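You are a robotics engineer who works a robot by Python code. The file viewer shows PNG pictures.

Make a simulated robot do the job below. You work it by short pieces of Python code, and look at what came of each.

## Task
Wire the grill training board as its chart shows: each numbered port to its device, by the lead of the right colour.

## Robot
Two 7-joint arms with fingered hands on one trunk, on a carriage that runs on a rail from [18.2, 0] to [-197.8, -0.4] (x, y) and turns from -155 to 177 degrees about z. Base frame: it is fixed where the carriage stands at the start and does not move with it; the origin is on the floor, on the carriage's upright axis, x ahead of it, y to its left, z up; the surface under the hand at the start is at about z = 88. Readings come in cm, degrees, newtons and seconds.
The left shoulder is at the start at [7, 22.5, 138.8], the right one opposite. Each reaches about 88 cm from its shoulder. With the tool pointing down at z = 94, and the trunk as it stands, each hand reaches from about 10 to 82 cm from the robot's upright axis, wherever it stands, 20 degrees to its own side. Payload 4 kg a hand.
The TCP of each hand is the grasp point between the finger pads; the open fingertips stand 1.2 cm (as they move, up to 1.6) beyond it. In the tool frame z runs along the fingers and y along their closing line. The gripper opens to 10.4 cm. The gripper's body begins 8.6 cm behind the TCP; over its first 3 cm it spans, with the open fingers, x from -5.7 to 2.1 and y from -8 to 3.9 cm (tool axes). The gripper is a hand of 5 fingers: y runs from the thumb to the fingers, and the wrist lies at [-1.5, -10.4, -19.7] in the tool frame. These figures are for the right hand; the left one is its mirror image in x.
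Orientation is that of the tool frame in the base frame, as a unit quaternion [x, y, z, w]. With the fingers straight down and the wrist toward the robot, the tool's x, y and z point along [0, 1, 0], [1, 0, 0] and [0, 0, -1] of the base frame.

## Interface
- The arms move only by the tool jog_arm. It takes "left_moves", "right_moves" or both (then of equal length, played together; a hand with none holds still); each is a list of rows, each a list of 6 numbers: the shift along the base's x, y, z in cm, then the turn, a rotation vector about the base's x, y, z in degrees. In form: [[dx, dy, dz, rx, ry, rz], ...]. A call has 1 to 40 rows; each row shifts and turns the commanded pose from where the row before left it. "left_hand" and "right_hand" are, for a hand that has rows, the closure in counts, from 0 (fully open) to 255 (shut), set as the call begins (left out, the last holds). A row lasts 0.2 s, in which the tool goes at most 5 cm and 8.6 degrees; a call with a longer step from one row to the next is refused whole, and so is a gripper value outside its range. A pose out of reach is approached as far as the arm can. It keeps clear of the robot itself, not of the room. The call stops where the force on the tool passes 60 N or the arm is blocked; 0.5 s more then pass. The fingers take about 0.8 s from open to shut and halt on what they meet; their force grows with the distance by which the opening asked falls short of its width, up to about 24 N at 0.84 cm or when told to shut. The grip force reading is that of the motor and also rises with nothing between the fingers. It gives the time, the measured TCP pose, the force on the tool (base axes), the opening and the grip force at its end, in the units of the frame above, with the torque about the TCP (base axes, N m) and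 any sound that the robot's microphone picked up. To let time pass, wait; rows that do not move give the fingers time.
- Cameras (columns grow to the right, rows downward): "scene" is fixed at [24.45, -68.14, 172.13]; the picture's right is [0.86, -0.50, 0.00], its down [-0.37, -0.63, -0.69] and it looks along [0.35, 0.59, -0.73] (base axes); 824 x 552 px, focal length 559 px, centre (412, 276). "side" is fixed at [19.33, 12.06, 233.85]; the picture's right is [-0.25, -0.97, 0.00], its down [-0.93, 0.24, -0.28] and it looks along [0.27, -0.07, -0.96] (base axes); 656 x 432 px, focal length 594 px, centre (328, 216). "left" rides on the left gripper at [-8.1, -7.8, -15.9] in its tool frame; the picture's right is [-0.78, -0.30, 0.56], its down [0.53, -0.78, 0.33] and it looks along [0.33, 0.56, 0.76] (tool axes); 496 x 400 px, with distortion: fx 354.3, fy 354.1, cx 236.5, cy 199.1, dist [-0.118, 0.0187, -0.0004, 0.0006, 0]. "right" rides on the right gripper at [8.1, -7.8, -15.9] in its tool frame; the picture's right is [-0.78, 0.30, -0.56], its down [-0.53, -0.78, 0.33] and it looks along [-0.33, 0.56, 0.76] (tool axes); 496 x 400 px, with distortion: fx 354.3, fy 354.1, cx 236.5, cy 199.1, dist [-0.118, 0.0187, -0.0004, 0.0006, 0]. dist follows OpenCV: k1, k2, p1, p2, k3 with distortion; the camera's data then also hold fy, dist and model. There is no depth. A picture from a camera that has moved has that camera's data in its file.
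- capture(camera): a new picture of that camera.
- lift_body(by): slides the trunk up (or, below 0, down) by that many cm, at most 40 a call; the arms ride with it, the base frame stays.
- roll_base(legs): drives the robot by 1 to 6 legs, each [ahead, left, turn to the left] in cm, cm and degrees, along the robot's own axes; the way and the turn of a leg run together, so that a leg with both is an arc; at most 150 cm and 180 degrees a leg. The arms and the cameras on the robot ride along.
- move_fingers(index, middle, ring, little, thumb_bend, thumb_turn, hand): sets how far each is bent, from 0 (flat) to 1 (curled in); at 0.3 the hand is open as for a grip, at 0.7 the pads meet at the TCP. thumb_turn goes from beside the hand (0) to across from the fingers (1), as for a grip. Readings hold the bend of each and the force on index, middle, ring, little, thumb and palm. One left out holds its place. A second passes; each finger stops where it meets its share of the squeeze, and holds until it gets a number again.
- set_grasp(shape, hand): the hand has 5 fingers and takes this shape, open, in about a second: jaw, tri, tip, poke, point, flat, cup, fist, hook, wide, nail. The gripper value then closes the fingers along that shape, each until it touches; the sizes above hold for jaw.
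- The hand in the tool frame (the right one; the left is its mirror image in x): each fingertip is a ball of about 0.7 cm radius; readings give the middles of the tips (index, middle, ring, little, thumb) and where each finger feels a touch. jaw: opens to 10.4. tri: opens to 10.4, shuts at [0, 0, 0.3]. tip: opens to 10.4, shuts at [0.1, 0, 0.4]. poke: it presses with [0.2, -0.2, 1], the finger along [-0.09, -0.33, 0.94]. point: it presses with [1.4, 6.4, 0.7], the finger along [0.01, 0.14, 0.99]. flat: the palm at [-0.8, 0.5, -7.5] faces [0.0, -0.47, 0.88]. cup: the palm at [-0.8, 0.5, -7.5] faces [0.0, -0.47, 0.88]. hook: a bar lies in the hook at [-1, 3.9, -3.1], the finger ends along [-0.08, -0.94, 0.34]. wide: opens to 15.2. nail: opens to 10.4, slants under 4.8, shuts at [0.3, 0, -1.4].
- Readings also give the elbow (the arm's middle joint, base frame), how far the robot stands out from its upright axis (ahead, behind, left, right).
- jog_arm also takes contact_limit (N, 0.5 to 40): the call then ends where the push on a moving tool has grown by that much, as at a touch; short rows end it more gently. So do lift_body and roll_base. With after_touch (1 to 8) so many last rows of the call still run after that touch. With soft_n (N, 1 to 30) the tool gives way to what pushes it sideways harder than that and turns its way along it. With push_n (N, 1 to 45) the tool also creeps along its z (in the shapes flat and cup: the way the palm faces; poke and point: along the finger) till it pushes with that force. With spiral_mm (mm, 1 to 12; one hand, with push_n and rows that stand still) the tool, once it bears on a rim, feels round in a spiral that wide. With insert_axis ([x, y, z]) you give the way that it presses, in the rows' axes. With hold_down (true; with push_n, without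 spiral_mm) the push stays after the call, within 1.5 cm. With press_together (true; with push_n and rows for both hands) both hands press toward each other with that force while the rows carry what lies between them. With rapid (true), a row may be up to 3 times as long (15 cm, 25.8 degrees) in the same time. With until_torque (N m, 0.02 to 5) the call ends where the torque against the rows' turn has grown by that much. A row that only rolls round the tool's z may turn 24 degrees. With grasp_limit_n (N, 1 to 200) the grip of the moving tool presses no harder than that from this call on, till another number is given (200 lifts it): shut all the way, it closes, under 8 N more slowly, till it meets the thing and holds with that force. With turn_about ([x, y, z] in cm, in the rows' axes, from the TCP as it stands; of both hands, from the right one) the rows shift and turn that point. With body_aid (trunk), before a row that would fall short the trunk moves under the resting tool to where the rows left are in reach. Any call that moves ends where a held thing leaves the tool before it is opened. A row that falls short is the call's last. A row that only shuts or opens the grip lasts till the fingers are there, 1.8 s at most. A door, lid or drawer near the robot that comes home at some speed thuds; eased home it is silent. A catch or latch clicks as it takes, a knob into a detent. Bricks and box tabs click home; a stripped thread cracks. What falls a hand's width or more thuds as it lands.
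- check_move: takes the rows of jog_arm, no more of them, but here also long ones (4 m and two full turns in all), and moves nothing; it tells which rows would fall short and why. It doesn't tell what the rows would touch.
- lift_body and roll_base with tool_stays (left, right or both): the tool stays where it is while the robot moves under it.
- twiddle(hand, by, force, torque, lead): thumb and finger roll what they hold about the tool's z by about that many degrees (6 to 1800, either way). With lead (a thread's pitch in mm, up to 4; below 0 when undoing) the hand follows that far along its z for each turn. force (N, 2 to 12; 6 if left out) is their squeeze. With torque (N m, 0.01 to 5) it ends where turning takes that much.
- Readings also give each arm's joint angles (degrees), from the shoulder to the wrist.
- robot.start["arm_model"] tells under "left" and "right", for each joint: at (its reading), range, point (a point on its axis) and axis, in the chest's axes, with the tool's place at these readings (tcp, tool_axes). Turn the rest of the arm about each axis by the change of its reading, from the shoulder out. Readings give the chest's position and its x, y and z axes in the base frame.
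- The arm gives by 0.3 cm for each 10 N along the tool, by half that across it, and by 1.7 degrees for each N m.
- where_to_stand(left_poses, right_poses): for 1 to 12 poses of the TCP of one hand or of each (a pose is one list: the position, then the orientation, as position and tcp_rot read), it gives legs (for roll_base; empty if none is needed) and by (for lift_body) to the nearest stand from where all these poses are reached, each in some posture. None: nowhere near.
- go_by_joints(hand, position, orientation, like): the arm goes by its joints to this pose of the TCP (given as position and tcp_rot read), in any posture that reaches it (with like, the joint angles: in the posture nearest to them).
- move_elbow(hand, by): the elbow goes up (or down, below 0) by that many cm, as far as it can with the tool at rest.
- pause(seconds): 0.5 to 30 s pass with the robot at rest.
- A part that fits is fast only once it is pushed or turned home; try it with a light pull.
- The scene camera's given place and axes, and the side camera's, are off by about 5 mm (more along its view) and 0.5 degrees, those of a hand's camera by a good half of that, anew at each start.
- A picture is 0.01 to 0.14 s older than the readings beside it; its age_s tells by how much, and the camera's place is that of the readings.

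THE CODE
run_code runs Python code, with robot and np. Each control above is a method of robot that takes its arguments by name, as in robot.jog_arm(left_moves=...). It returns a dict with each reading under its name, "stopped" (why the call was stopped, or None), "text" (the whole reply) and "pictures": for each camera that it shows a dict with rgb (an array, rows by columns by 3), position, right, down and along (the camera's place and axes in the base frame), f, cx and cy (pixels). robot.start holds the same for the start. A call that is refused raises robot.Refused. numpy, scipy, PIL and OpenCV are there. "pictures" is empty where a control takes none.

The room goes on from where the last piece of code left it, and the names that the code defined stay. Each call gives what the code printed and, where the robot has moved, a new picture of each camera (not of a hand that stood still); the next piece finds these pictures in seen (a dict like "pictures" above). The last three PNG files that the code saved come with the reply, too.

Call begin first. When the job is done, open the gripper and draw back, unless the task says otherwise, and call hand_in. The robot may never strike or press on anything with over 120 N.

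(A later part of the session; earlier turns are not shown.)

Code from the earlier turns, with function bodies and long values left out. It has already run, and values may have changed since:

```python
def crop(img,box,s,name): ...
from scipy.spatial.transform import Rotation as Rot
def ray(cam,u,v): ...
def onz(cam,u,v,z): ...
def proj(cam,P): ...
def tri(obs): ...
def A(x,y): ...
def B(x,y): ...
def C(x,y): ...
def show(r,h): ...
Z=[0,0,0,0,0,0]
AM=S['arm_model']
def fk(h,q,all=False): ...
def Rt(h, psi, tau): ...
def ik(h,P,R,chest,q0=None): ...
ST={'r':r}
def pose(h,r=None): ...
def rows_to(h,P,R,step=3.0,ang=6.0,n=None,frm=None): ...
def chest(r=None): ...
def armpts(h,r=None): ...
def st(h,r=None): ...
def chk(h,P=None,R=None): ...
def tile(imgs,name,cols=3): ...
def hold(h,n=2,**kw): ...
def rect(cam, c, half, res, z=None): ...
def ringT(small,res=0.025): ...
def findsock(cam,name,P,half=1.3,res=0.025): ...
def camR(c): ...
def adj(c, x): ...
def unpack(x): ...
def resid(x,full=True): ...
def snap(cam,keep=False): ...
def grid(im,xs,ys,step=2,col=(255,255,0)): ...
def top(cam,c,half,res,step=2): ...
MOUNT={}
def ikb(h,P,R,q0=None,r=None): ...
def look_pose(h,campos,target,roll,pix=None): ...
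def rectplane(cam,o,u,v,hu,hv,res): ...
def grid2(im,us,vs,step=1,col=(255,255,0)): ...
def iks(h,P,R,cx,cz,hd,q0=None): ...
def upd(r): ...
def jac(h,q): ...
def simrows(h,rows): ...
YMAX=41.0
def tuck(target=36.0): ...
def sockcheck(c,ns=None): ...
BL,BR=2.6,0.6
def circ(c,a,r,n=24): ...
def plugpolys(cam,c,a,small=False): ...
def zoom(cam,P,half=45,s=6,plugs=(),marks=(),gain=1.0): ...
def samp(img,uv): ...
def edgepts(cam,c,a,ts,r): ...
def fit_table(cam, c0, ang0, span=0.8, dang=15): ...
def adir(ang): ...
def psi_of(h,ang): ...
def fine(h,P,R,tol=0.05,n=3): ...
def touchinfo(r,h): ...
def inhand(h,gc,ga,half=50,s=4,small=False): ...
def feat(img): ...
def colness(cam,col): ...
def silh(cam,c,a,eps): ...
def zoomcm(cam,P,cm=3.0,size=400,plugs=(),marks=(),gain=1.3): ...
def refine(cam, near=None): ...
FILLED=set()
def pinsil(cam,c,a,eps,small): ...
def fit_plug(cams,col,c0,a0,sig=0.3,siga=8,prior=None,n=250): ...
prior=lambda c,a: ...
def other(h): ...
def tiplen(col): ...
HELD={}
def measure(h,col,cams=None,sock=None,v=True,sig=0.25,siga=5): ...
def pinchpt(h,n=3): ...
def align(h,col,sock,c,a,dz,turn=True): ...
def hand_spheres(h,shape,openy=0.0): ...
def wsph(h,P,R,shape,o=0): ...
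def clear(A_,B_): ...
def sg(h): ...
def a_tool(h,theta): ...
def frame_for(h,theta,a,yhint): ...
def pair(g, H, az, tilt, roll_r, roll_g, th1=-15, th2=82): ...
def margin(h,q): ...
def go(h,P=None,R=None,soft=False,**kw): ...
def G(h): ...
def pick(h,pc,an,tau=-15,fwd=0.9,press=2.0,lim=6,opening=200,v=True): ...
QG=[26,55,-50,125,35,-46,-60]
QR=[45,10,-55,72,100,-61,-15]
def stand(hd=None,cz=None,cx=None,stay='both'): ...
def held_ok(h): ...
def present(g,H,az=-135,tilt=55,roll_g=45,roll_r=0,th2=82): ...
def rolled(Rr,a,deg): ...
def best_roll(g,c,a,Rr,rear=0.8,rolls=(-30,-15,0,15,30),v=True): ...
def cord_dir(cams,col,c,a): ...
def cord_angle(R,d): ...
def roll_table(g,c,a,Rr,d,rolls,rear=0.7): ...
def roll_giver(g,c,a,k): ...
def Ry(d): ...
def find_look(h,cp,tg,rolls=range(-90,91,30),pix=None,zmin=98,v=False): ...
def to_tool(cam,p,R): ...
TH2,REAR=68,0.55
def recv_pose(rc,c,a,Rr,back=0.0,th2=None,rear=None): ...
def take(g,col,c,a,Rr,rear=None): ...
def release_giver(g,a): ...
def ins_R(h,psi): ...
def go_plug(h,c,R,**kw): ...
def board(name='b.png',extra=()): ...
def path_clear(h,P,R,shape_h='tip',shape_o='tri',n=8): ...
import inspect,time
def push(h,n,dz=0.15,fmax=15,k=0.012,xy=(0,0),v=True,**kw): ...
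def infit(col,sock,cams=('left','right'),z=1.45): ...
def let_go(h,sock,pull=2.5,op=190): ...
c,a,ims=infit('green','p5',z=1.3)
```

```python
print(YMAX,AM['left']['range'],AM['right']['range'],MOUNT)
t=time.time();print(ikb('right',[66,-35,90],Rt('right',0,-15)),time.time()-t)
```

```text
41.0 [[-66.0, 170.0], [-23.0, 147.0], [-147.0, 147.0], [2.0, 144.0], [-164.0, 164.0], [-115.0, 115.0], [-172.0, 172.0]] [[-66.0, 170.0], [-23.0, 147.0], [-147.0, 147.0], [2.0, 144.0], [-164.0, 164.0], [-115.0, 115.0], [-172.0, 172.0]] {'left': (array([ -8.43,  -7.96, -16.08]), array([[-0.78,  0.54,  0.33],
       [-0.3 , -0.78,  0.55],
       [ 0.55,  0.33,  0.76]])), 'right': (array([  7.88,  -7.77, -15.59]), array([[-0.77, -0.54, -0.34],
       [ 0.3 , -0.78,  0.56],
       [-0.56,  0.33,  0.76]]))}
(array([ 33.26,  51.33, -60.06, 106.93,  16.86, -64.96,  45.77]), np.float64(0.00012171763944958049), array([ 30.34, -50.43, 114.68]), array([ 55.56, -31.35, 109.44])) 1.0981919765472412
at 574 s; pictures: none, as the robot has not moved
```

```python
def _rod(a,t):
    K=np.array([[0,-a[2],a[1]],[a[2],0,-a[0]],[-a[1],a[0],0]]);return np.eye(3)+np.sin(t)[:,None,None]*K+(1-np.cos(t))[:,None,None]*(K@K)
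_AM={h:(np.array(AM[h]['point'],float),np.array([np.array(a)/np.linalg.norm(a) for a in AM[h]['axis']]),np.array(AM[h]['at'],float),np.array(AM[h]['tcp'],float),np.array(AM[h]['tool_axes'],float).T,np.array(AM[h]['range'],float)) for h in('left','right')}
def bfk(h,Q):
    pt,ax,at,tcp,ta,rg=_AM[h];N=len(Q);R=np.tile(np.eye(3),(N,1,1));t=np.zeros((N,3));pts=[];axs=[]
    for i in range(7):
        pts.append(R@pt[i]+t);axs.append(R@ax[i]);Ri=_rod(ax[i],np.radians(Q[:,i]-at[i]))
        t=t+(R@(pt[i]-Ri@pt[i])[...,None])[...,0];R=R@Ri
    return R@tcp+t,R@ta,np.stack(pts,1),np.stack(axs,1)
def curstand():
    c,Rc=chest();return (c[0],c[2],np.degrees(np.arctan2(Rc[1,0],Rc[0,0])))
def bik(h,P,R,stn=None,q0=None,it=30,ymax=None):
    # many poses at once; stn=(cx,cz,heading), each a number or an array
    P=np.atleast_2d(np.array(P,float));R=np.array(R,float).reshape(-1,3,3);N=max(len(P),len(R));P=np.broadcast_to(P,(N,3));R=np.broadcast_to(R,(N,3,3))
    cx,cz,hd=[np.broadcast_to(np.array(v,float),(N,)) for v in(stn or curstand())]
    c=np.stack([cx,0*cx,cz],1);Rc=_rod([0,0,1.],np.radians(hd));RcT=Rc.transpose(0,2,1)
    Pl=(RcT@(P-c)[...,None])[...,0];Rl=RcT@R;rg=_AM[h][5];mid=rg.mean(1);hw=(rg[:,1]-rg[:,0])/2
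    Q=np.array(np.broadcast_to(np.array(ST['r'][h+'_joint angles'] if q0 is None else q0,float),(N,7)))
    for k in range(it):
        p,r,pts,axs=bfk(h,Q);w=Rot.from_matrix(Rl@r.transpose(0,2,1)).as_rotvec();e=np.c_[Pl-p,w*30]
        n=np.linalg.norm(e,axis=1);e=e*np.minimum(1,8/np.maximum(n,1e-9))[:,None]
        J=np.concatenate([np.cross(axs,p[:,None]-pts),axs*30],2).transpose(0,2,1)
        Jp=J.transpose(0,2,1)@np.linalg.inv(J@J.transpose(0,2,1)+1.0*np.eye(6))
        g=-0.12*((Q-mid)/hw)**7
        if h=='left':
            el=(Rc@pts[:,3][...,None])[...,0]+c;over=np.clip(el[:,1]-(ymax or 38),0,5)
            Je=(Rc[:,1][:,None]*np.cross(axs,pts[:,3][:,None]-pts)).sum(2);Je[:,3:]=0;g=g-0.001*over[:,None]*Je
        if k>=it-4: g=g*0
        dq=(Jp@e[...,None])[...,0]+g-(Jp@(J@g[...,None]))[...,0]
        Q=np.clip(Q+np.degrees(dq),rg[:,0]+1,rg[:,1]-1)
    p,r,pts,axs=bfk(h,Q);err=np.linalg.norm(np.c_[Pl-p,Rot.from_matrix(Rl@r.transpose(0,2,1)).as_rotvec()*30],axis=1)
    W=(Rc[:,None]@pts[...,None])[...,0]+c[:,None]
    return dict(q=Q,err=err,marg=np.minimum(Q-rg[:,0],rg[:,1]-Q).min(1),el=W[:,3],wr=W[:,5],sh=W[:,1])
def armsph(h,P,R,shape,o,el,wr):
    c,r=wsph(h,P,R,shape,o);t=np.linspace(0,1,7)[:,None]
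    return np.r_[c,el*(1-t)+wr*t],np.r_[r,np.linspace(7,5.2,7)]
def envclear(A_,ztop=96.0):
    c,r=A_;x,y,z=c.T
    d=[np.where(x>47-r,z-88,99)-r]
    box=lambda lo,hi: np.linalg.norm(np.maximum(0,np.maximum(np.array(lo)-c,c-np.array(hi))),axis=1)-r
    d.append(box([57,-25.5,80],[84,19,ztop]))
    dc=((88+0.56*(z-88.5))-x)/1.146;dy=np.maximum(0,np.maximum(-23-y,y-20));dz=np.maximum(0,z-120)
    d.append(np.sqrt(np.maximum(dc,0)**2+dy**2+dz**2)-r)
    d.append(np.where(x<50,52.5,56)-y-r)
    return [float(v.min()) for v in d]
t=time.time();o=bik('right',np.tile([66,-35,90.],(500,1)),Rt('right',0,-15),q0=QG);print({k:v[0] for k,v in o.items()},time.time()-t)
print(curstand())
for x,y in[(54.5,-36),(62.6,-35),(73.8,-32.6),(84,-31)]:
    o=bik('right',[x,y+1,89.3],Rt('right',0,-15),q0=QG);print(x,o['q'][0].round(),o['err'].round(2),o['marg'].round())
for x,y,an in[(53,30,-80),(57.2,30.4,-80),(61.5,26.2,-76),(69.5,30.4,-104),(81,24.4,-68),(85,26,-68),(92,27.6,-115),(95.5,26,-115)]:
    for hd in(-30,-20,-9,0):
        o=bik('left',[x,y-1,89.3],Rt('left',psi_of('left',an),-15),stn=(17.5,131,hd),q0=QG,it=60);print(x,hd,o['q'][0].round(),o['err'].round(2),o['marg'].round(),o['el'][0].round())
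```

```text
{'q': array([  7.99,  26.16, -17.52, 106.95,   6.42, -71.99,  10.49]), 'err': np.float64(6.331139751956596e-14), 'marg': np.float64(37.04885320302728), 'el': array([ 25.02, -38.52, 102.81]), 'wr': array([ 55.55, -31.34, 109.44]), 'sh': array([ 21.1 , -23.3 , 133.03])} 0.29857563972473145
(np.float64(17.58), np.float64(133.03), np.float64(-8.67864582816529))
54.5 [-13.  34. -13. 124.   4. -69.  17.] [0.] [20.]
62.6 [  2.  27. -17. 112.   4. -72.  12.] [0.] [32.]
73.8 [ 20.  16. -21.  91.   2. -70.   9.] [0.] [39.]
84 [ 37.   8. -24.  65.   1. -62.   8.] [0.] [31.]
53 -30 [-53.  -4.  30. 143.  -5. -62.  19.] [0.] [1.] [ 12.  28. 109.]
53 -20 [-45.   7.  18. 142. -10. -70.  22.] [0.] [2.] [ 12.  31. 106.]
53 -9 [-33.  13.   5. 138. -13. -76.  20.] [0.] [6.] [ 13.  32. 102.]
53 0 [-23.  13.  -4. 135. -15. -79.  16.] [0.] [9.] [ 13.  30. 100.]
57.2 -30 [-45.   2.  32. 139.  -3. -68.  20.] [0.] [5.] [ 16.  29. 106.]
57.2 -20 [-37.  12.  19. 137.  -7. -75.  22.] [0.] [7.] [ 17.  32. 103.]
57.2 -9 [-25.  15.   6. 133. -10. -79.  18.] [0.] [11.] [ 18.  32. 100.]
57.2 0 [-15.  13.  -4. 129. -13. -81.  14.] [0.] [15.] [18. 30. 98.]
61.5 -30 [-35.  10.  22. 136. -11. -81.  30.] [0.] [8.] [ 23.  30. 103.]
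61.5 -20 [-24.  10.  11. 133. -16. -84.  24.] [0.] [11.] [ 23.  29. 100.]
61.5 -9 [-13.   8.  -1. 127. -20. -85.  19.] [0.] [17.] [23. 27. 98.]
61.5 0 [ -6.   6. -10. 122. -22. -86.  17.] [0.] [22.] [23. 26. 97.]
69.5 -30 [-34.  21.  35. 124.  21. -64.  -2.] [0.] [20.] [ 28.  35. 104.]
69.5 -20 [-23.  28.  20. 121.  17. -67.   2.] [0.] [23.] [ 28.  38. 103.]
69.5 -9 [ -7.  30.   2. 116.  14. -70.   1.] [0.] [28.] [ 29.  38. 101.]
69.5 0 [  5.  28. -11. 110.  13. -71.   1.] [0.] [34.] [ 29.  38. 101.]
81 -30 [  2.  18.  19. 104. -15. -87.  27.] [0.] [28.] [43. 24. 99.]
81 -20 [ 13.  11.   9.  97. -21. -86.  24.] [0.] [29.] [43. 22. 99.]
81 -9 [ 21.   6.  -3.  88. -24. -84.  25.] [0.] [29.] [ 42.  22. 100.]
81 0 [ 28.   2. -14.  79. -23. -82.  29.] [0.] [25.] [ 42.  23. 102.]
85 -30 [  7.  23.  18.  95. -12. -85.  28.] [0.] [30.] [ 47.  25. 100.]
85 -20 [ 18.  15.   9.  88. -18. -83.  25.] [0.] [32.] [ 46.  23. 100.]
85 -9 [ 28.   8.  -3.  78. -22. -80.  25.] [0.] [31.] [ 46.  23. 102.]
85 0 [ 35.   3. -13.  68. -21. -77.  29.] [0.] [26.] [ 46.  24. 104.]
92 -30 [  2.  53.   2.  82.  40. -51.  -3.] [0.] [62.] [ 51.  38. 111.]
92 -20 [ 22.  44. -13.  75.  35. -54.  -8.] [0.] [61.] [ 50.  37. 109.]
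92 -9 [ 36.  29. -20.  65.  30. -55. -16.] [0.] [52.] [ 50.  34. 108.]
92 0 [ 46.  17. -26.  53.  28. -53. -21.] [0.] [40.] [ 49.  32. 109.]
95.5 -30 [ 14.  56. -12.  73.  43. -47.  -1.] [0.] [68.] [ 55.  37. 113.]
95.5 -20 [ 31.  40. -17.  65.  35. -53. -11.] [0.] [62.] [ 53.  34. 109.]
95.5 -9 [ 44.  25. -23.  52.  29. -52. -18.] [0.] [48.] [ 53.  31. 110.]
95.5 0 [ 54.  12. -28.  35.  29. -46. -24.] [0.] [33.] [ 53.  28. 113.]
at 574 s; pictures: none, as the robot has not moved
```

```python
def passgeom(g,H,az,tilt,roll_r,roll_g,held=None):
    a,_,Rg,_,Rr=pair(g,np.array(H,float),az,tilt,roll_r,roll_g,th2=TH2)
    gc,ga=held if held is not None else (np.array([-0.9*sg(g),-0.15,0.58]),a_tool(g,-14))
    Rg=Rot.from_rotvec(np.cross(Rg@ga,a)).as_matrix()@Rg
    Pr,Rr=recv_pose(other(g),np.array(H,float),a,Rr)
    return a,H-Rg@gc,Rg,Pr,Rr
for rel in range(-120,121,15):
    a,Pg,Rg,Pr,Rr=passgeom('right',[70,-27,100],-135,45,20,20-rel)
    print(rel,[round(clear(wsph('right',Pg,Rg,'tip'),wsph('left',Pr,Rr,'tri',o)),2) for o in(-0.1,0.4,0.9)],end='; ')
print()
def pass_search(g,Hs,stn=None,azs=range(-180,-89,15),tilts=(35,45,55,65),rrs=(-20,0,20,40),rels=(45,),held=None,d=None,top_=5,ztop=96.0,qg=None,qr=None):
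    rc=other(g);L=[(np.array(H,float),az,t,rr,rr-rel) for H in Hs for az in azs for t in tilts for rr in rrs for rel in rels]
    Gm=[passgeom(g,*l,held=held) for l in L]
    og=bik(g,[x[1] for x in Gm],[x[2] for x in Gm],stn,qg or QG,it=40);orr=bik(rc,[x[3] for x in Gm],[x[4] for x in Gm],stn,qr or QR,it=40)
    out=[]
    for i,(l,x) in enumerate(zip(L,Gm)):
        if og['err'][i]>0.1 or orr['err'][i]>0.1: continue
        A_=armsph(g,x[1],x[2],'tip',0,og['el'][i],og['wr'][i]);B_=armsph(rc,x[3],x[4],'tri',0.8,orr['el'][i],orr['wr'][i])
        ec=min(envclear(A_,ztop)+envclear(B_,ztop));ey=(og if g=='left' else orr)['el'][i][1];mg=min(og['marg'][i],orr['marg'][i])
        dd=np.array([0,0,-1.]) if d is None else (d(l[0]) if callable(d) else np.array(d,float));ca=cord_angle(x[4],dd/np.linalg.norm(dd))[0]
        cost=max(0,25-mg)+8*max(0,2.5-ec)+4*max(0,ey-38.3)+0.3*max(0,abs(ca+8)-15)+0.03*abs(l[2]-45)
        out.append((cost,l,mg,ec,ey,ca,og['q'][i],orr['q'][i]))
    out.sort(key=lambda o:o[0])
    for o in out[:top_]: print('%.1f'%o[0],o[1],'marg %.0f env %.1f ley %.0f cord %.0f'%o[2:6],o[6].round(),o[7].round())
    return out
t=time.time()
for g,H in[('right',(64,-30,100)),('right',(70,-5,103)),('right',(70,8,103)),('left',(64,24,100)),('left',(72,22,101)),('left',(80,22,102)),('left',(70,0,103)),('left',(70,-14,103))]:
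    for hd in(-20,-9,5):
        print(g,H,hd);pass_search(g,[H],(17.5,133,hd),top_=1)
print(time.time()-t)
```

```text
-120 [np.float64(0.19), np.float64(0.26), np.float64(0.36)]; -105 [np.float64(0.08), np.float64(0.43), np.float64(0.56)]; -90 [np.float64(-0.08), np.float64(0.28), np.float64(0.58)]; -75 [np.float64(-0.22), np.float64(0.09), np.float64(0.48)]; -60 [np.float64(-0.33), np.float64(-0.07), np.float64(0.29)]; -45 [np.float64(-0.38), np.float64(-0.19), np.float64(0.13)]; -30 [np.float64(-0.37), np.float64(-0.24), np.float64(0.04)]; -15 [np.float64(-0.3), np.float64(-0.22), np.float64(0.03)]; 0 [np.float64(-0.18), np.float64(-0.2), np.float64(-0.04)]; 15 [np.float64(-0.08), np.float64(-0.14), np.float64(-0.03)]; 30 [np.float64(0.07), np.float64(0.01), np.float64(0.01)]; 45 [np.float64(0.25), np.float64(0.21), np.float64(0.19)]; 60 [np.float64(0.26), np.float64(0.41), np.float64(0.18)]; 75 [np.float64(0.32), np.float64(0.47), np.float64(0.2)]; 90 [np.float64(0.14), np.float64(0.37), np.float64(0.44)]; 105 [np.float64(-0.02), np.float64(0.15), np.float64(0.34)]; 120 [np.float64(-0.14), np.float64(0.0), np.float64(0.14)]; 
right (64, -30, 100) -20
0.3 (array([ 64., -30., 100.]), -180, 55, 0, -45) marg 25 env 4.2 ley 8 cord 0 [  28.   29.  -24.   67.  126.  -89. -139.] [ 61.   2. -62.  51.  96. -71. -25.]
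right (64, -30, 100) -9
5.3 (array([ 64., -30., 100.]), -150, 65, 20, -25) marg 21 env 3.6 ley 14 cord -26 [  37.   47.  -41.   71.  128.  -93. -137.] [ 48.  -2. -56.  58.  98. -53. -27.]
right (64, -30, 100) 5
15.8 (array([ 64., -30., 100.]), -135, 65, 20, -25) marg 11 env 3.7 ley 16 cord -26 [  27.   60.  -34.   71.  133. -103. -147.] [ 49. -12. -68.  57.  94. -39. -17.]
right (70, -5, 103) -20
0.6 (array([ 70.,  -5., 103.]), -180, 65, 0, -45) marg 26 env 3.3 ley 26 cord 0 [  33.   12.  -44.   79.  115.  -59. -116.] [ 55.  33. -54.  66. 112. -89. -31.]
right (70, -5, 103) -9
0.6 (array([ 70.,  -5., 103.]), -165, 65, 0, -45) marg 33 env 3.3 ley 29 cord -0 [  34.   20.  -37.   75.  121.  -73. -120.] [ 56.  23. -54.  65. 106. -82. -22.]
right (70, -5, 103) 5
0.6 (array([ 70.,  -5., 103.]), -150, 65, 0, -45) marg 29 env 3.3 ley 29 cord -0 [  31.   32.  -31.   74.  129.  -86. -124.] [ 57.   9. -58.  61. 100. -74. -15.]
right (70, 8, 103) -20
2.7 (array([ 70.,   8., 103.]), -165, 65, 20, -25) marg 24 env 5.5 ley 37 cord -26 [ 45.   1. -62.  78.  96. -50. -99.] [ 35.  49. -33.  73. 123. -91. -48.]
right (70, 8, 103) -9
0.6 (array([ 70.,   8., 103.]), -165, 65, 0, -45) marg 27 env 3.3 ley 37 cord -0 [  35.    8.  -45.   74.  115.  -62. -118.] [ 52.  38. -51.  70. 113. -88. -30.]
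right (70, 8, 103) 5
0.6 (array([ 70.,   8., 103.]), -150, 65, 0, -45) marg 34 env 3.3 ley 37 cord -0 [  35.   19.  -38.   73.  122.  -75. -121.] [ 56.  23. -54.  65. 106. -81. -22.]
left (64, 24, 100) -20
65.2 (array([ 64.,  24., 100.]), -120, 35, 20, -25) marg 3 env 2.2 ley 47 cord -45 [  57.   77. -105.   71.   -9.  100.  -27.] [ 56. -20. -85.  72.  43. -46.  30.]
left (64, 24, 100) -9
25.0 (array([ 64.,  24., 100.]), -150, 55, 20, -25) marg 9 env 3.9 ley 40 cord -29 [  -2.   33.   20.   92.  109. -104. -133.] [ 55. -14. -69.  51. 100. -55. -34.]
left (64, 24, 100) 5
6.3 (array([ 64.,  24., 100.]), -165, 45, 20, -25) marg 22 env 4.1 ley 38 cord -35 [   4.   26.    7.   94.  105.  -89. -138.] [ 55.  -1. -63.  62.  94. -63. -37.]
left (72, 22, 101) -20
47.6 (array([ 72.,  22., 101.]), -90, 65, 40, -5) marg 2 env 3.7 ley 42 cord -50 [  43.   63.  -48.   68.  119. -113. -169.] [ 33. -16. -66.  67.  31. -15.  23.]
left (72, 22, 101) -9
31.7 (array([ 72.,  22., 101.]), -135, 45, 20, -25) marg 4 env 4.2 ley 40 cord -35 [  24.   39.   -5.   63.  116. -111. -154.] [ 60. -12. -71.  53.  87. -45. -18.]
left (72, 22, 101) 5
11.8 (array([ 72.,  22., 101.]), -165, 35, 20, -25) marg 20 env 4.2 ley 37 cord -45 [  16.   23.   -1.   80.  107.  -85. -151.] [ 63.  -3. -62.  51.  93. -65. -47.]
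left (80, 22, 102) -20
left (80, 22, 102) -9
32.6 (array([ 80.,  22., 102.]), -105, 65, 40, -5) marg 1 env 4.5 ley 36 cord -50 [  68.   37.  -65.   33.  117. -114. -171.] [ 48. -14. -53.  44. 105. -27. -49.]
left (80, 22, 102) 5
23.4 (array([ 80.,  22., 102.]), -150, 45, 20, -25) marg 5 env 5.2 ley 38 cord -35 [  51.   24.  -30.   37.  116.  -99. -159.] [ 73. -17. -50.   7. 100. -65. -61.]
left (70, 0, 103) -20
1.5 (array([ 70.,   0., 103.]), -120, 65, 20, -25) marg 27 env 5.5 ley 36 cord -26 [  37.   48.  -41.   82.  128.  -88. -130.] [ 46.   7. -55.  73.  95. -54. -18.]
left (70, 0, 103) -9
0.6 (array([ 70.,   0., 103.]), -150, 65, 0, -45) marg 32 env 3.5 ley 35 cord -0 [  28.   31.  -29.   79.  126.  -80. -122.] [ 59.   9. -58.  58. 102. -78. -19.]
left (70, 0, 103) 5
0.6 (array([ 70.,   0., 103.]), -165, 65, 0, -45) marg 30 env 3.3 ley 35 cord -0 [  31.   19.  -36.   80.  118.  -68. -118.] [ 57.  23. -55.  63. 108. -85. -26.]
left (70, -14, 103) -20
0.6 (array([ 70., -14., 103.]), -135, 65, 0, -45) marg 32 env 3.3 ley 25 cord -0 [  35.   25.  -33.   70.  126.  -83. -123.] [ 59.  12. -56.  57. 103. -78. -20.]
left (70, -14, 103) -9
0.6 (array([ 70., -14., 103.]), -150, 65, 0, -45) marg 28 env 3.3 ley 27 cord -0 [  34.   17.  -37.   74.  119.  -69. -119.] [ 59.  22. -55.  58. 108. -87. -29.]
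left (70, -14, 103) 5
1.5 (array([ 70., -14., 103.]), -150, 65, 20, -25) marg 27 env 5.5 ley 28 cord -26 [  45.    7.  -54.   76.  100.  -59. -106.] [ 42.  39. -37.  68. 118. -88. -45.]
10.842169284820557
at 574 s; pictures: none, as the robot has not moved
```

```python
def over(h,pc,an,dz=5,tau=-15,**kw):
    R=Rt(h,psi_of(h,an),tau);P=np.array(pc)+adir(an)*0.9-R@G(h)+[0,0,dz]
    return go(h,P,R,**kw)
def locate(h,guesses,cm=3.5,span=0.8,dang=15,small=False):
    cam=snap(h);out=[];ims=[]
    for (x,y,an) in guesses:
        c,a,sc=fit_table(cam,np.array([x,y,88.6]),an,span,dang);out.append((c,a));print('plug',c,round(a,1),round(sc))
        ims.append(zoomcm(cam,c,cm,400,[(c,adir(a),small)]))
    return out,ims
go('right',[66,-35,104],Rt('right',-5,-15))
over('right',[66.5,-35.5,88.6],85,4.5,right_hand=200)
L,ims=locate('right',[(66.5,-35.5,85),(62.6,-35.2,85)]);tile(ims,'m.png')
```

```text
right p [ 66.1  -35.03 103.85] z [-0.02 -0.26 -0.96] y [ 1.   -0.09  0.  ] F [0.8, 0.0, 0.3] w 2.41 gf 0.1 q [23.4, 33.7, -21.3, 119.3, 15.4, -95.5, 19.6] elb [31.1, -43.12, 107.56] stop: None
right p [ 66.7  -34.47  93.79] z [-0.02 -0.26 -0.96] y [ 1.   -0.08 -0.  ] F [-0.5, -0.3, -0.2] w 2.53 gf 0.1 q [15.1, 31.6, -25.1, 110.0, 7.8, -80.1, 21.9] elb [27.68, -41.47, 105.32] stop: None
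plug [ 66.45 -35.44  88.6 ] 86.4 284
plug [ 62.48 -35.18  88.6 ] 86.0 314
at 580 s; pictures: scene, right, side, m.png
```

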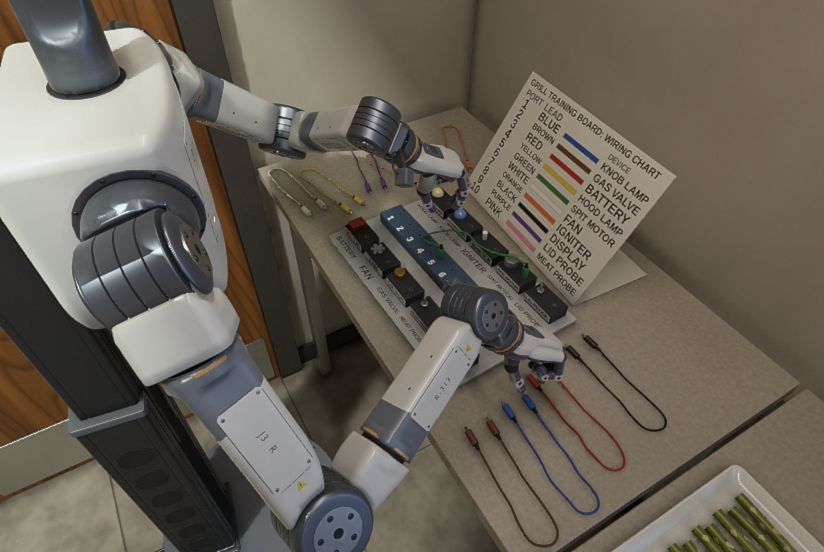

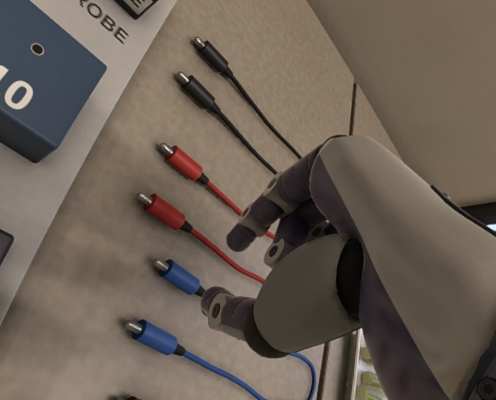

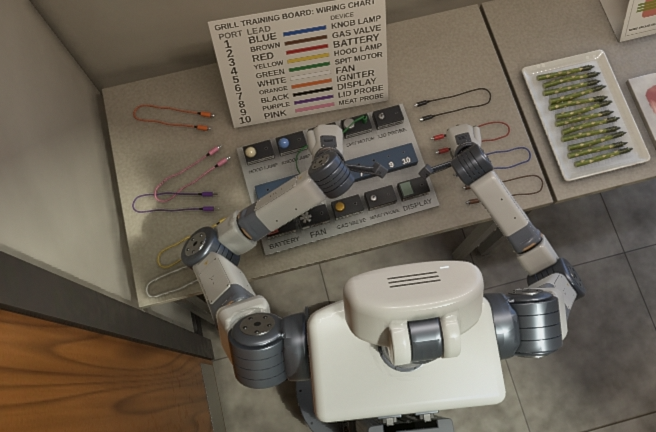

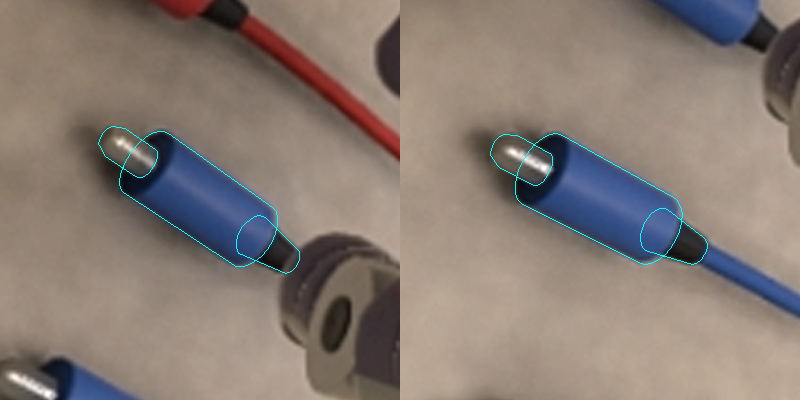

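```python
(cA,anA),(cB,anB)=L
r=pick('right',cA,anA,lim=4,opening=207)
im=zoomcm(snap('right'),pose('right')[0],3,400,[(pose('right')[0]+pose('right')[1]@HELD['right'][0],pose('right')[1]@HELD['right'][1],False)]);tile([im],'m.png')
out=pass_search('right',[(70,-30,100),(72,-32,99),(68,-32,99)],rels=(55,),rrs=(0,10,20,30),held=HELD['right'],top_=6)
```

```text
down at [ 66.61 -34.28  89.31] err [-0.01  0.12  0.13] {'right_mean force': [-0.17, 0.05, 3.75], 'right_finger forces': [0.3, 0.1, 0.1, 0.0, 3.5, 0.0], 'right_touch': [[0.26, 1.86, 1.14], None, None, None, [0.32, -2.09, 1.26]]}
shut 0.4 4.6 {'right_mean force': [0.47, 0.36, 3.83], 'right_finger forces': [6.6, 0.1, 0.1, 0.0, 5.8, 0.1], 'right_touch': [[0.26, 0.64, 0.75], None, None, None, [0.04, -0.73, 0.6]]}
lifted 0.44 3.0 {'right_mean force': [-0.02, 0.05, -0.07], 'right_finger forces': [3.8, 0.0, 0.1, 0.0, 3.9, 0.1], 'right_touch': [[0.12, 0.64, 0.56], None, None, None, [0.03, -0.58, 0.53]]} (array([-0.84, -0.15,  0.83]), array([ 0.97, -0.01, -0.26]))
16.1 (array([ 70., -30., 100.]), -150, 55, 30, -25) marg 15 env 3.5 ley 11 cord -43 [  42.   38.  -36.   55.  125.  -99. -149.] [ 56.  -8. -53.  40. 103. -58. -51.]
17.7 (array([ 68., -32.,  99.]), -150, 55, 30, -25) marg 14 env 4.1 ley 10 cord -43 [  39.   40.  -34.   56.  125. -100. -151.] [ 54.  -9. -55.  41. 103. -55. -50.]
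19.5 (array([ 70., -30., 100.]), -150, 45, 30, -25) marg 13 env 3.6 ley 12 cord -49 [  37.   35.  -26.   54.  122. -102. -158.] [ 57.  -5. -58.  49.  95. -53. -44.]
19.7 (array([ 70., -30., 100.]), -165, 45, 20, -35) marg 9 env 3.8 ley 7 cord -35 [  29.   32.  -15.   58.  122.  -98. -152.] [ 65. -14. -60.  28. 101. -65. -54.]
19.7 (array([ 70., -30., 100.]), -150, 65, 30, -25) marg 11 env 3.4 ley 8 cord -39 [  47.   39.  -44.   55.  126.  -98. -140.] [ 57. -12. -46.  26. 109. -65. -59.]
19.9 (array([ 70., -30., 100.]), -165, 45, 10, -45) marg 5 env 3.5 ley 8 cord -18 [  39.   29.  -22.   40.  126. -110. -157.] [ 65. -12. -64.  35.  96. -62. -38.]
at 591 s; pictures: scene, right, side, m.png
```

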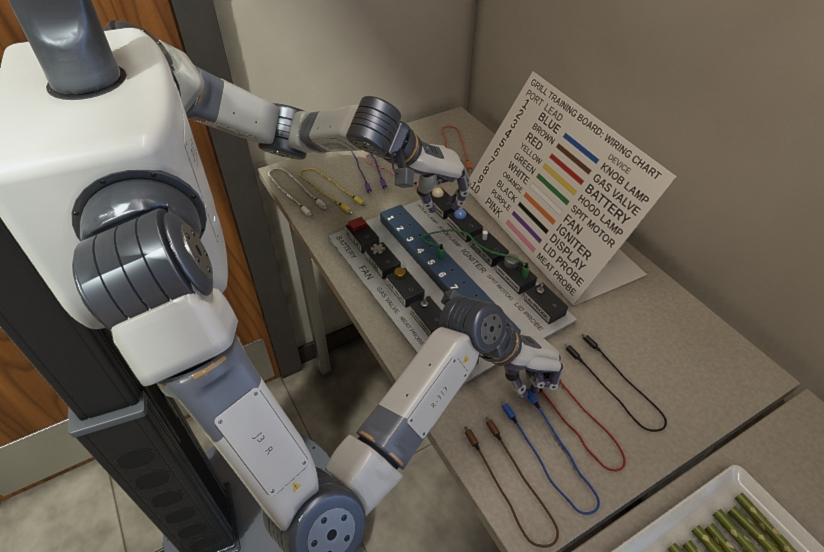

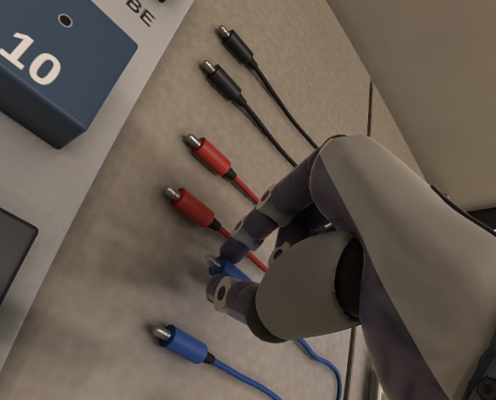

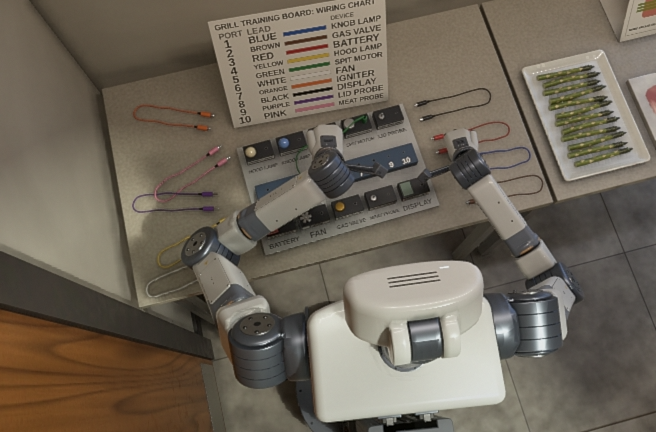

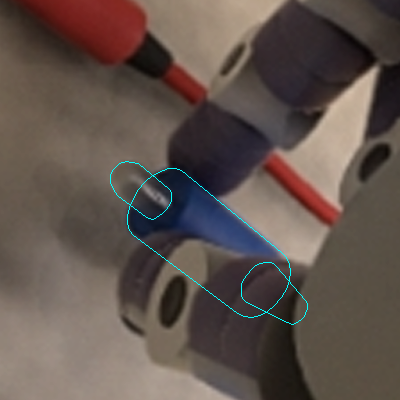

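```python
for hd in(-18,-25,-32):
    print(hd);out=pass_search('right',[(70,-29,100),(66,-29,100)],(17.5,133,hd),azs=range(-210,-134,15),rels=(55,),rrs=(10,20,30,40),held=HELD['right'],top_=4,d=lambda H:np.array([66,-42,88])-H)
```

```text
-18
5.1 (array([ 66., -29., 100.]), -150, 65, 40, -15) marg 28 env 2.7 ley 14 cord 22 [  48.   37.  -50.   71.  120.  -86. -135.] [ 41.   5. -39.  58. 107. -61. -55.]
7.3 (array([ 66., -29., 100.]), -165, 55, 40, -15) marg 24 env 2.9 ley 10 cord 26 [  33.   43.  -41.   86.  119.  -66. -135.] [ 52.   1. -45.  44. 108. -74. -66.]
7.6 (array([ 70., -29., 100.]), -150, 65, 40, -15) marg 25 env 2.7 ley 11 cord 29 [  53.   31.  -52.   59.  118.  -89. -138.] [ 47.   2. -37.  44. 109. -67. -62.]
8.8 (array([ 66., -29., 100.]), -165, 45, 40, -15) marg 27 env 3.1 ley 12 cord 36 [  25.   39.  -31.   85.  118.  -68. -145.] [ 52.   4. -50.  54. 102. -69. -63.]
-25
3.8 (array([ 66., -29., 100.]), -165, 65, 40, -15) marg 30 env 2.7 ley 9 cord 18 [  46.   33.  -51.   77.  115.  -72. -124.] [ 47.   7. -37.  46. 111. -78. -63.]
4.2 (array([ 66., -29., 100.]), -195, 35, 40, -15) marg 24 env 3.2 ley 3 cord 17 [ 59.  50. -99. 101.  54.  17. -64.] [ 64.   1. -56.  35. 107. -90. -89.]
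4.7 (array([ 66., -29., 100.]), -180, 55, 40, -15) marg 24 env 3.0 ley 4 cord 17 [  37.   40.  -50.   92.  113.  -48. -124.] [ 59.   1. -45.  28. 111. -90. -78.]
4.8 (array([ 66., -29., 100.]), -180, 45, 40, -15) marg 29 env 3.2 ley 7 cord 23 [  29.   39.  -44.   92.  115.  -47. -138.] [ 56.   6. -48.  45. 107. -82. -74.]
-32
3.2 (array([ 66., -29., 100.]), -180, 55, 40, -15) marg 29 env 3.0 ley 6 cord 17 [  41.   30.  -52.   85.  110.  -53. -124.] [ 52.  13. -41.  45. 112. -86. -71.]
3.2 (array([ 66., -29., 100.]), -195, 35, 40, -15) marg 27 env 3.2 ley 6 cord 17 [  69.   39. -110.   96.   59.   21.  -64.] [ 58.  14. -52.  50. 107. -88. -82.]
3.8 (array([ 66., -29., 100.]), -165, 65, 40, -15) marg 39 env 2.7 ley 11 cord 18 [  50.   23.  -54.   69.  113.  -76. -126.] [ 40.  16. -32.  58. 112. -75. -59.]
4.8 (array([ 66., -29., 100.]), -180, 45, 40, -15) marg 35 env 3.2 ley 9 cord 23 [  34.   29.  -46.   86.  111.  -52. -137.] [ 51.  17. -44.  57. 107. -80. -69.]
at 591 s; pictures: none, as the robot has not moved
```

```python
def shp(h): return ST['r'][h+'_shape']
def opn(h): return max(0.0,ST['r'][h+'_grip_width']/2-0.3)
def interp(h,P,R,n):
    p0,R0=pose(h);P=p0 if P is None else np.array(P,float);R=R0 if R is None else R
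    t=np.linspace(0,1,n);w=Rot.from_matrix(R@R0.T).as_rotvec()
    return p0+np.outer(t,P-p0),Rot.from_rotvec(np.outer(t,w)).as_matrix()@R0
def path2(tg,n=12,ztop=96.0,v=True):
    A={};info={}
    for h in('left','right'):
        Ps,Rs=interp(h,*tg.get(h,(None,None)),n);q=np.array(ST['r'][h+'_joint angles']);A[h]=[];mg=999;ey=-99
        for P,R in zip(Ps,Rs):
            o=bik(h,P,R,None,q,it=9) if (h in tg or not A[h]) else o
            q=o['q'][0];mg=min(mg,o['marg'][0] if o['err'][0]<0.3 else -o['err'][0]);ey=max(ey,o['el'][0][1]);A[h].append(armsph(h,P,R,shp(h),opn(h),o['el'][0],o['wr'][0]))
        info[h]=(mg,ey,q,np.array([envclear(x,ztop) for x in A[h]]))
    cl=np.array([clear(x,y) for x,y in zip(A['left'],A['right'])])
    if v:
        print('path: hands %.1f (end %.1f)'%(cl.min(),cl[-1]),*['| %s marg %.0f ely %.0f env %s'%(h,*info[h][:2],info[h][3].min(0).round(1)) for h in tg])
    return cl,info
def sgo(h,P=None,R=None,cmin=1.0,emin=0.5,ztop=96.0,**kw):
    cl,info=path2({h:(P,R)},ztop=ztop);e=info[h][3]
    if cl[1:].min()<min(cmin,cl[0]-0.05) or (e[1:]<np.minimum(emin,e[0]-0.05)).any(): raise RuntimeError('path not clear %s %s'%(cl.round(1),e.min(1).round(1)))
    return go(h,P,R,**kw)
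go('right',[67,-33,99],None,step=1.5);held_ok('right')
stand(hd=-25)
a,Pg,Rg,Pr,Rr=passgeom('right',np.array([68,-29,100.]),-170,55,40,-15,HELD['right'])
sgo('right',Pg,Rg,step=2,ang=5);held_ok('right')
path2({'left':(Pr-6*Rr[:,2],Rr)})
```

```text
right p [ 67.08 -32.87  99.03] z [-0.01 -0.26 -0.97] y [ 1.   -0.07  0.01] F [-0.4, -0.7, 0.0] w 0.44 gf 3.2 q [19.6, 30.3, -24.3, 115.1, 9.8, -88.8, 20.2] elb [30.18, -41.31, 105.53] stop: None
right gf 2.4 touch [[0.07, 0.61, 0.58], None, None, None, [0.1, -0.61, 0.6]]
stand [17.63, 0.19, -24.5] [17.7, 0.05, 132.97] elbows [56.2, 30.46, 111.02] [29.2, -38.17, 106.12]
path: hands 9.9 (end 22.3) | right marg 29 ely -38 env [ 9.9  3.9 22.7 73.9]
right p [ 66.85 -29.23  99.89] z [ 0.69  0.37 -0.62] y [-0.3   0.93  0.22] F [0.0, 0.2, -0.8] w 0.52 gf 3.4 q [39.3, 33.3, -45.0, 80.2, 113.9, -64.6, -131.1] elb [25.03, -47.14, 111.37] stop: None
right gf 3.2 touch [[0.17, 0.6, 0.58], None, None, None, [0.08, -0.55, 0.55]]
path: hands 3.3 (end 3.3) | left marg 11 ely 33 env [14.9  6.9  8.9 16.5]
at 603 s; pictures: scene, right, side
```

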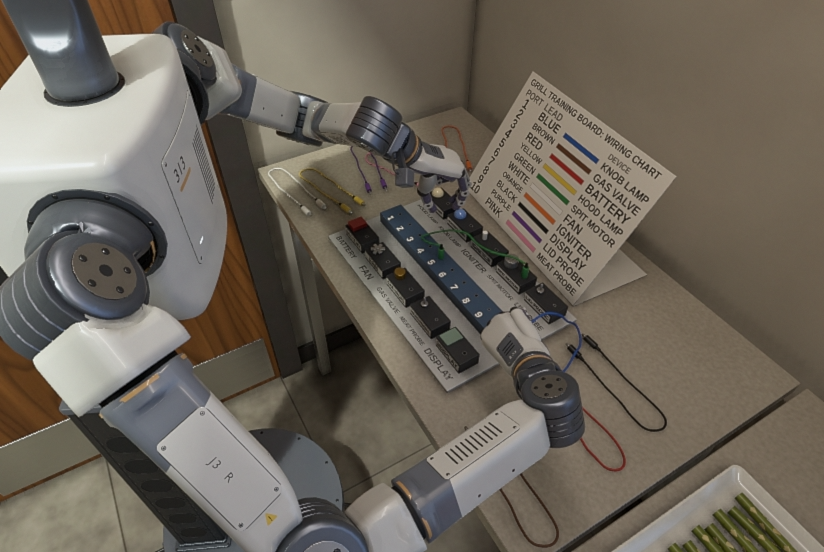

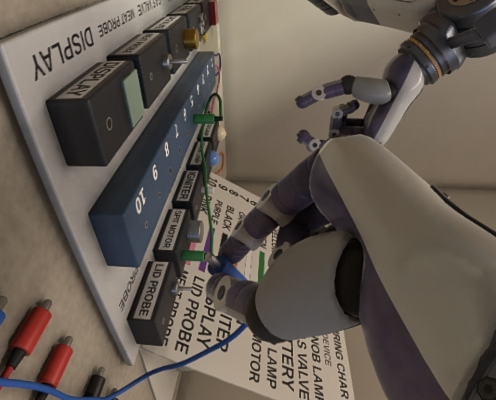

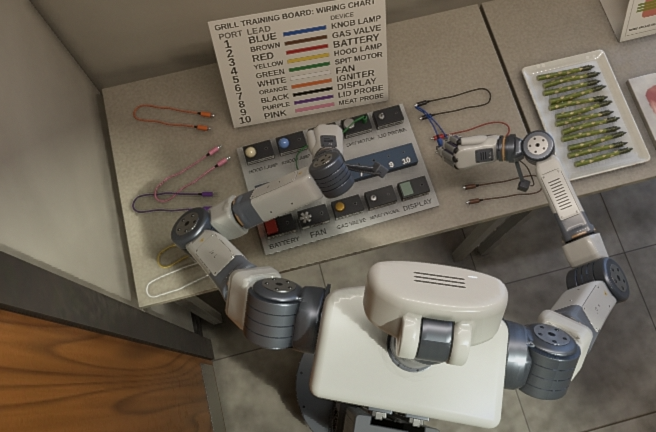

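```python
sgo('left',Pr-9*Rr[:,2],Rr,left_hand=183)
def look_pass(g,col,v=True):
    rc=other(g);c,a,tip,ims=measure(g,col,[g,rc]);cams=[snap(n) for n in(g,rc,'scene','side')]
    d,sc=cord_dir(cams,col,c,a);print('c',c,'cord',d,sc,'angle to rear %.0f'%np.degrees(np.arccos(-d@a)))
    b=c-a*(BL/2+1.0);ims+=[zoomcm(k,b,7,330,[(c,a,col in('purple','pink'))],[b+d*t for t in(2,4)]) for k in cams]
    return c,a,d,ims
c,a,d,ims=look_pass('right','blue');tile(ims,'m.png')
roll_table('right',c,a,Rr,d,range(-30,31,10),REAR)
```

```text
path: hands 5.4 (end 5.4) | left marg 11 ely 33 env [16.6  8.6  8.6 16.4]
left p [ 73.57 -25.65 107.44] z [-0.54 -0.34 -0.76] y [-0.23 -0.82  0.53] F [-0.9, -0.5, -0.1] w 2.85 gf 0.0 q [60.3, 7.6, -35.7, 37.3, 107.1, -88.4, -66.3] elb [62.12, 8.1, 117.33] stop: None
meas tip [ 65.86 -29.5   98.75] axis [-0.89 -0.18 -0.42]  [[8.5, 6.8, 0.1], [12.0, 2.4, 2.9]] nref [5, 1] tool [-0.5  -0.21  0.87] [ 0.9   0.01 -0.43] gf 3.4
c [ 67.86 -29.08  99.69] cord [ 0.99  0.08 -0.11] 2.07 angle to rear 32
-30 clr -0.28 cord 2 [ 54.  10. -50.  50. 103. -71. -31.] 0.0 [ 60.7    9.8  114.18]
-20 clr -0.16 cord -5 [ 53.   8. -45.  45. 107. -74. -45.] 0.0 [ 59.97   9.02 113.48]
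-10 clr -0.03 cord -11 [ 53.   5. -41.  38. 110. -79. -58.] 0.0 [ 59.47   7.58 113.5 ]
0 clr 0.01 cord -18 [ 55.   1. -35.  26. 111. -86. -73.] 0.0 [ 59.28   5.11 114.72]
10 clr -0.00 cord -24 [ 61.  -5. -21.   7. 101. -95. -90.] 0.7 [ 59.56   1.61 118.19]
20 clr 0.01 cord -31 [  60.   -5.  -27.    7.  110. -100.  -98.] 2.3 [ 59.38   1.7  117.78]
30 clr -0.09 cord -37 [  60.   -5.  -34.    7.  119. -104. -106.] 4.0 [ 59.19   1.69 117.46]
at 614 s; pictures: scene, left, side, m.png
```

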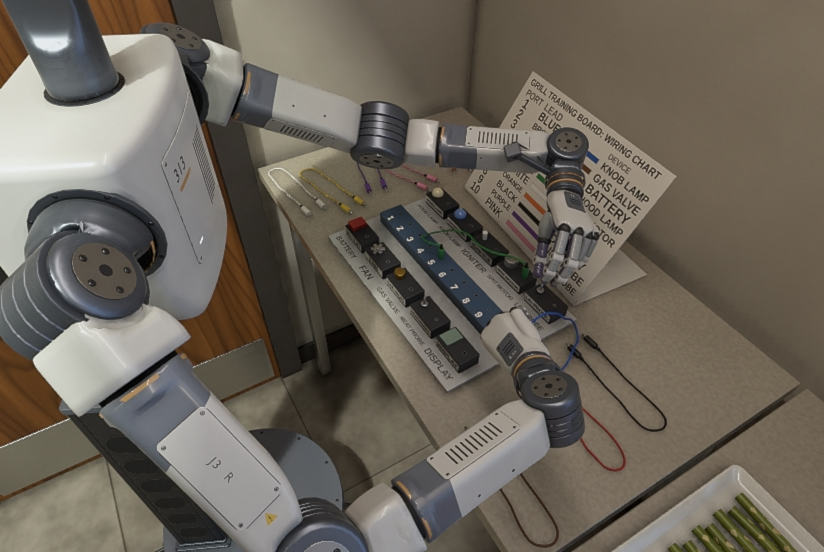

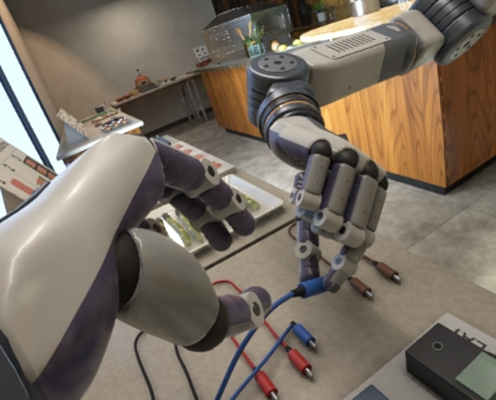

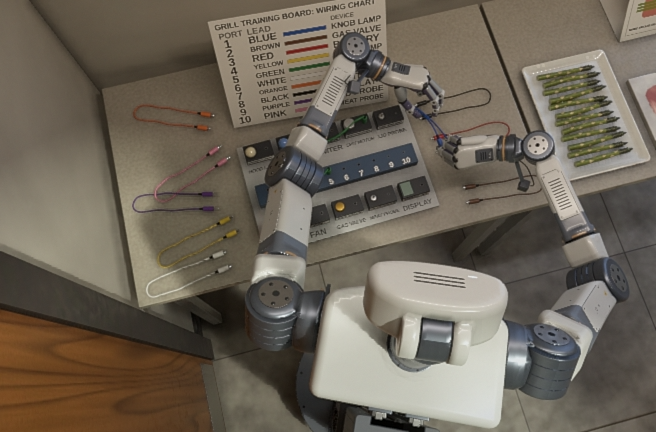

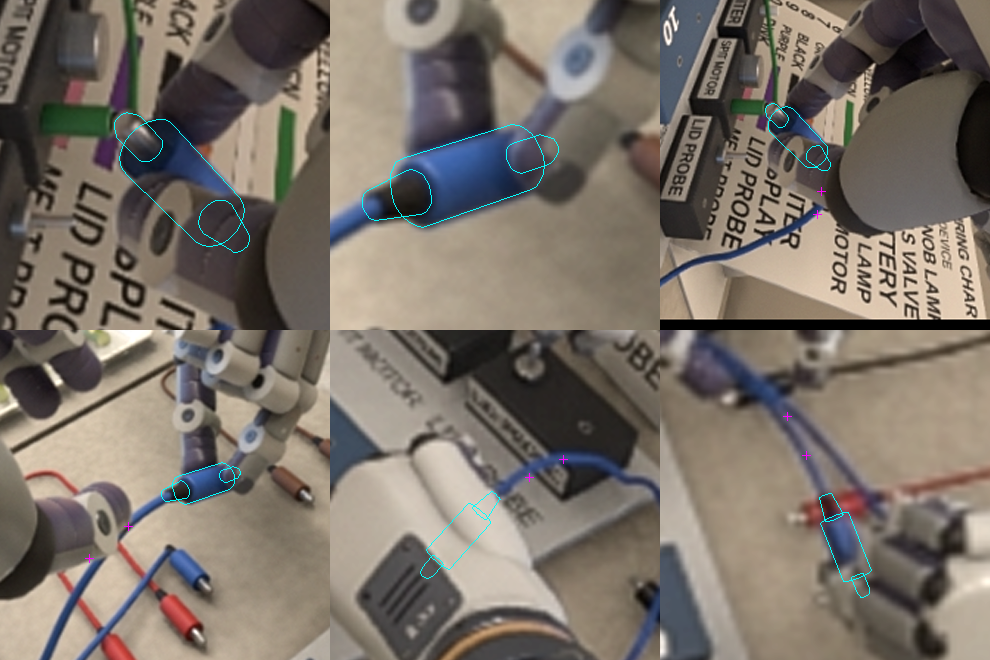

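```python
dv=np.array([-1.5,2.0,0])
upd(robot.jog_arm(right_moves=[[*map(float,dv/4),0,0,0]]*4+[Z],left_moves=[[*map(float,dv/4),0,0,0]]*4+[Z]))
c=c+dv
P,R=recv_pose('left',c,a,rolled(Rr,a,-3))
sgo('left',P-4*R[:,2],R,step=1.5)
c,a,d,ims=look_pass('right','blue');tile(ims,'m.png')
roll_table('right',c,a,Rr,d,range(-20,21,10),REAR)
```

```text
path: hands 3.0 (end 3.0) | left marg 28 ely 12 env [12.5  4.5  7.8 37.4]
left p [ 69.75 -25.57 102.73] z [-0.66 -0.37 -0.66] y [-0.09 -0.83  0.55] F [-0.3, -0.7, 0.5] w 2.85 gf 0.1 q [51.1, 7.6, -33.5, 41.4, 109.1, -85.7, -61.7] elb [59.3, 9.33, 113.06] stop: None
meas tip [ 64.29 -27.56  98.7 ] axis [-0.9  -0.21 -0.39]  [[8.7, 6.2, -0.2], [10.2, 4.1, 3.1]] nref [6, 0] tool [-0.52 -0.1   0.97] [ 0.89 -0.01 -0.46] gf 3.1
c [ 66.3  -27.08  99.58] cord [0.37 0.75 0.54] 1.74 angle to rear 45
-20 clr -0.08 cord -68 [ 47.  12. -43.  56. 106. -72. -40.] 0.0 [ 59.01  12.42 111.13]
-10 clr 0.04 cord -56 [ 46.  10. -39.  50. 110. -76. -53.] 0.0 [ 58.41  11.24 110.75]
0 clr 0.10 cord -42 [ 47.   7. -36.  43. 114. -82. -66.] 0.0 [ 58.19   9.55 111.05]
10 clr 0.08 cord -26 [ 50.   3. -33.  31. 116. -90. -80.] 0.0 [ 58.36   7.01 112.37]
20 clr 0.01 cord -9 [  58.   -4.  -17.    7.  102. -102.  -99.] 0.4 [ 59.21   2.45 116.74]
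at 618 s; pictures: scene, right, left, side, m.png
```

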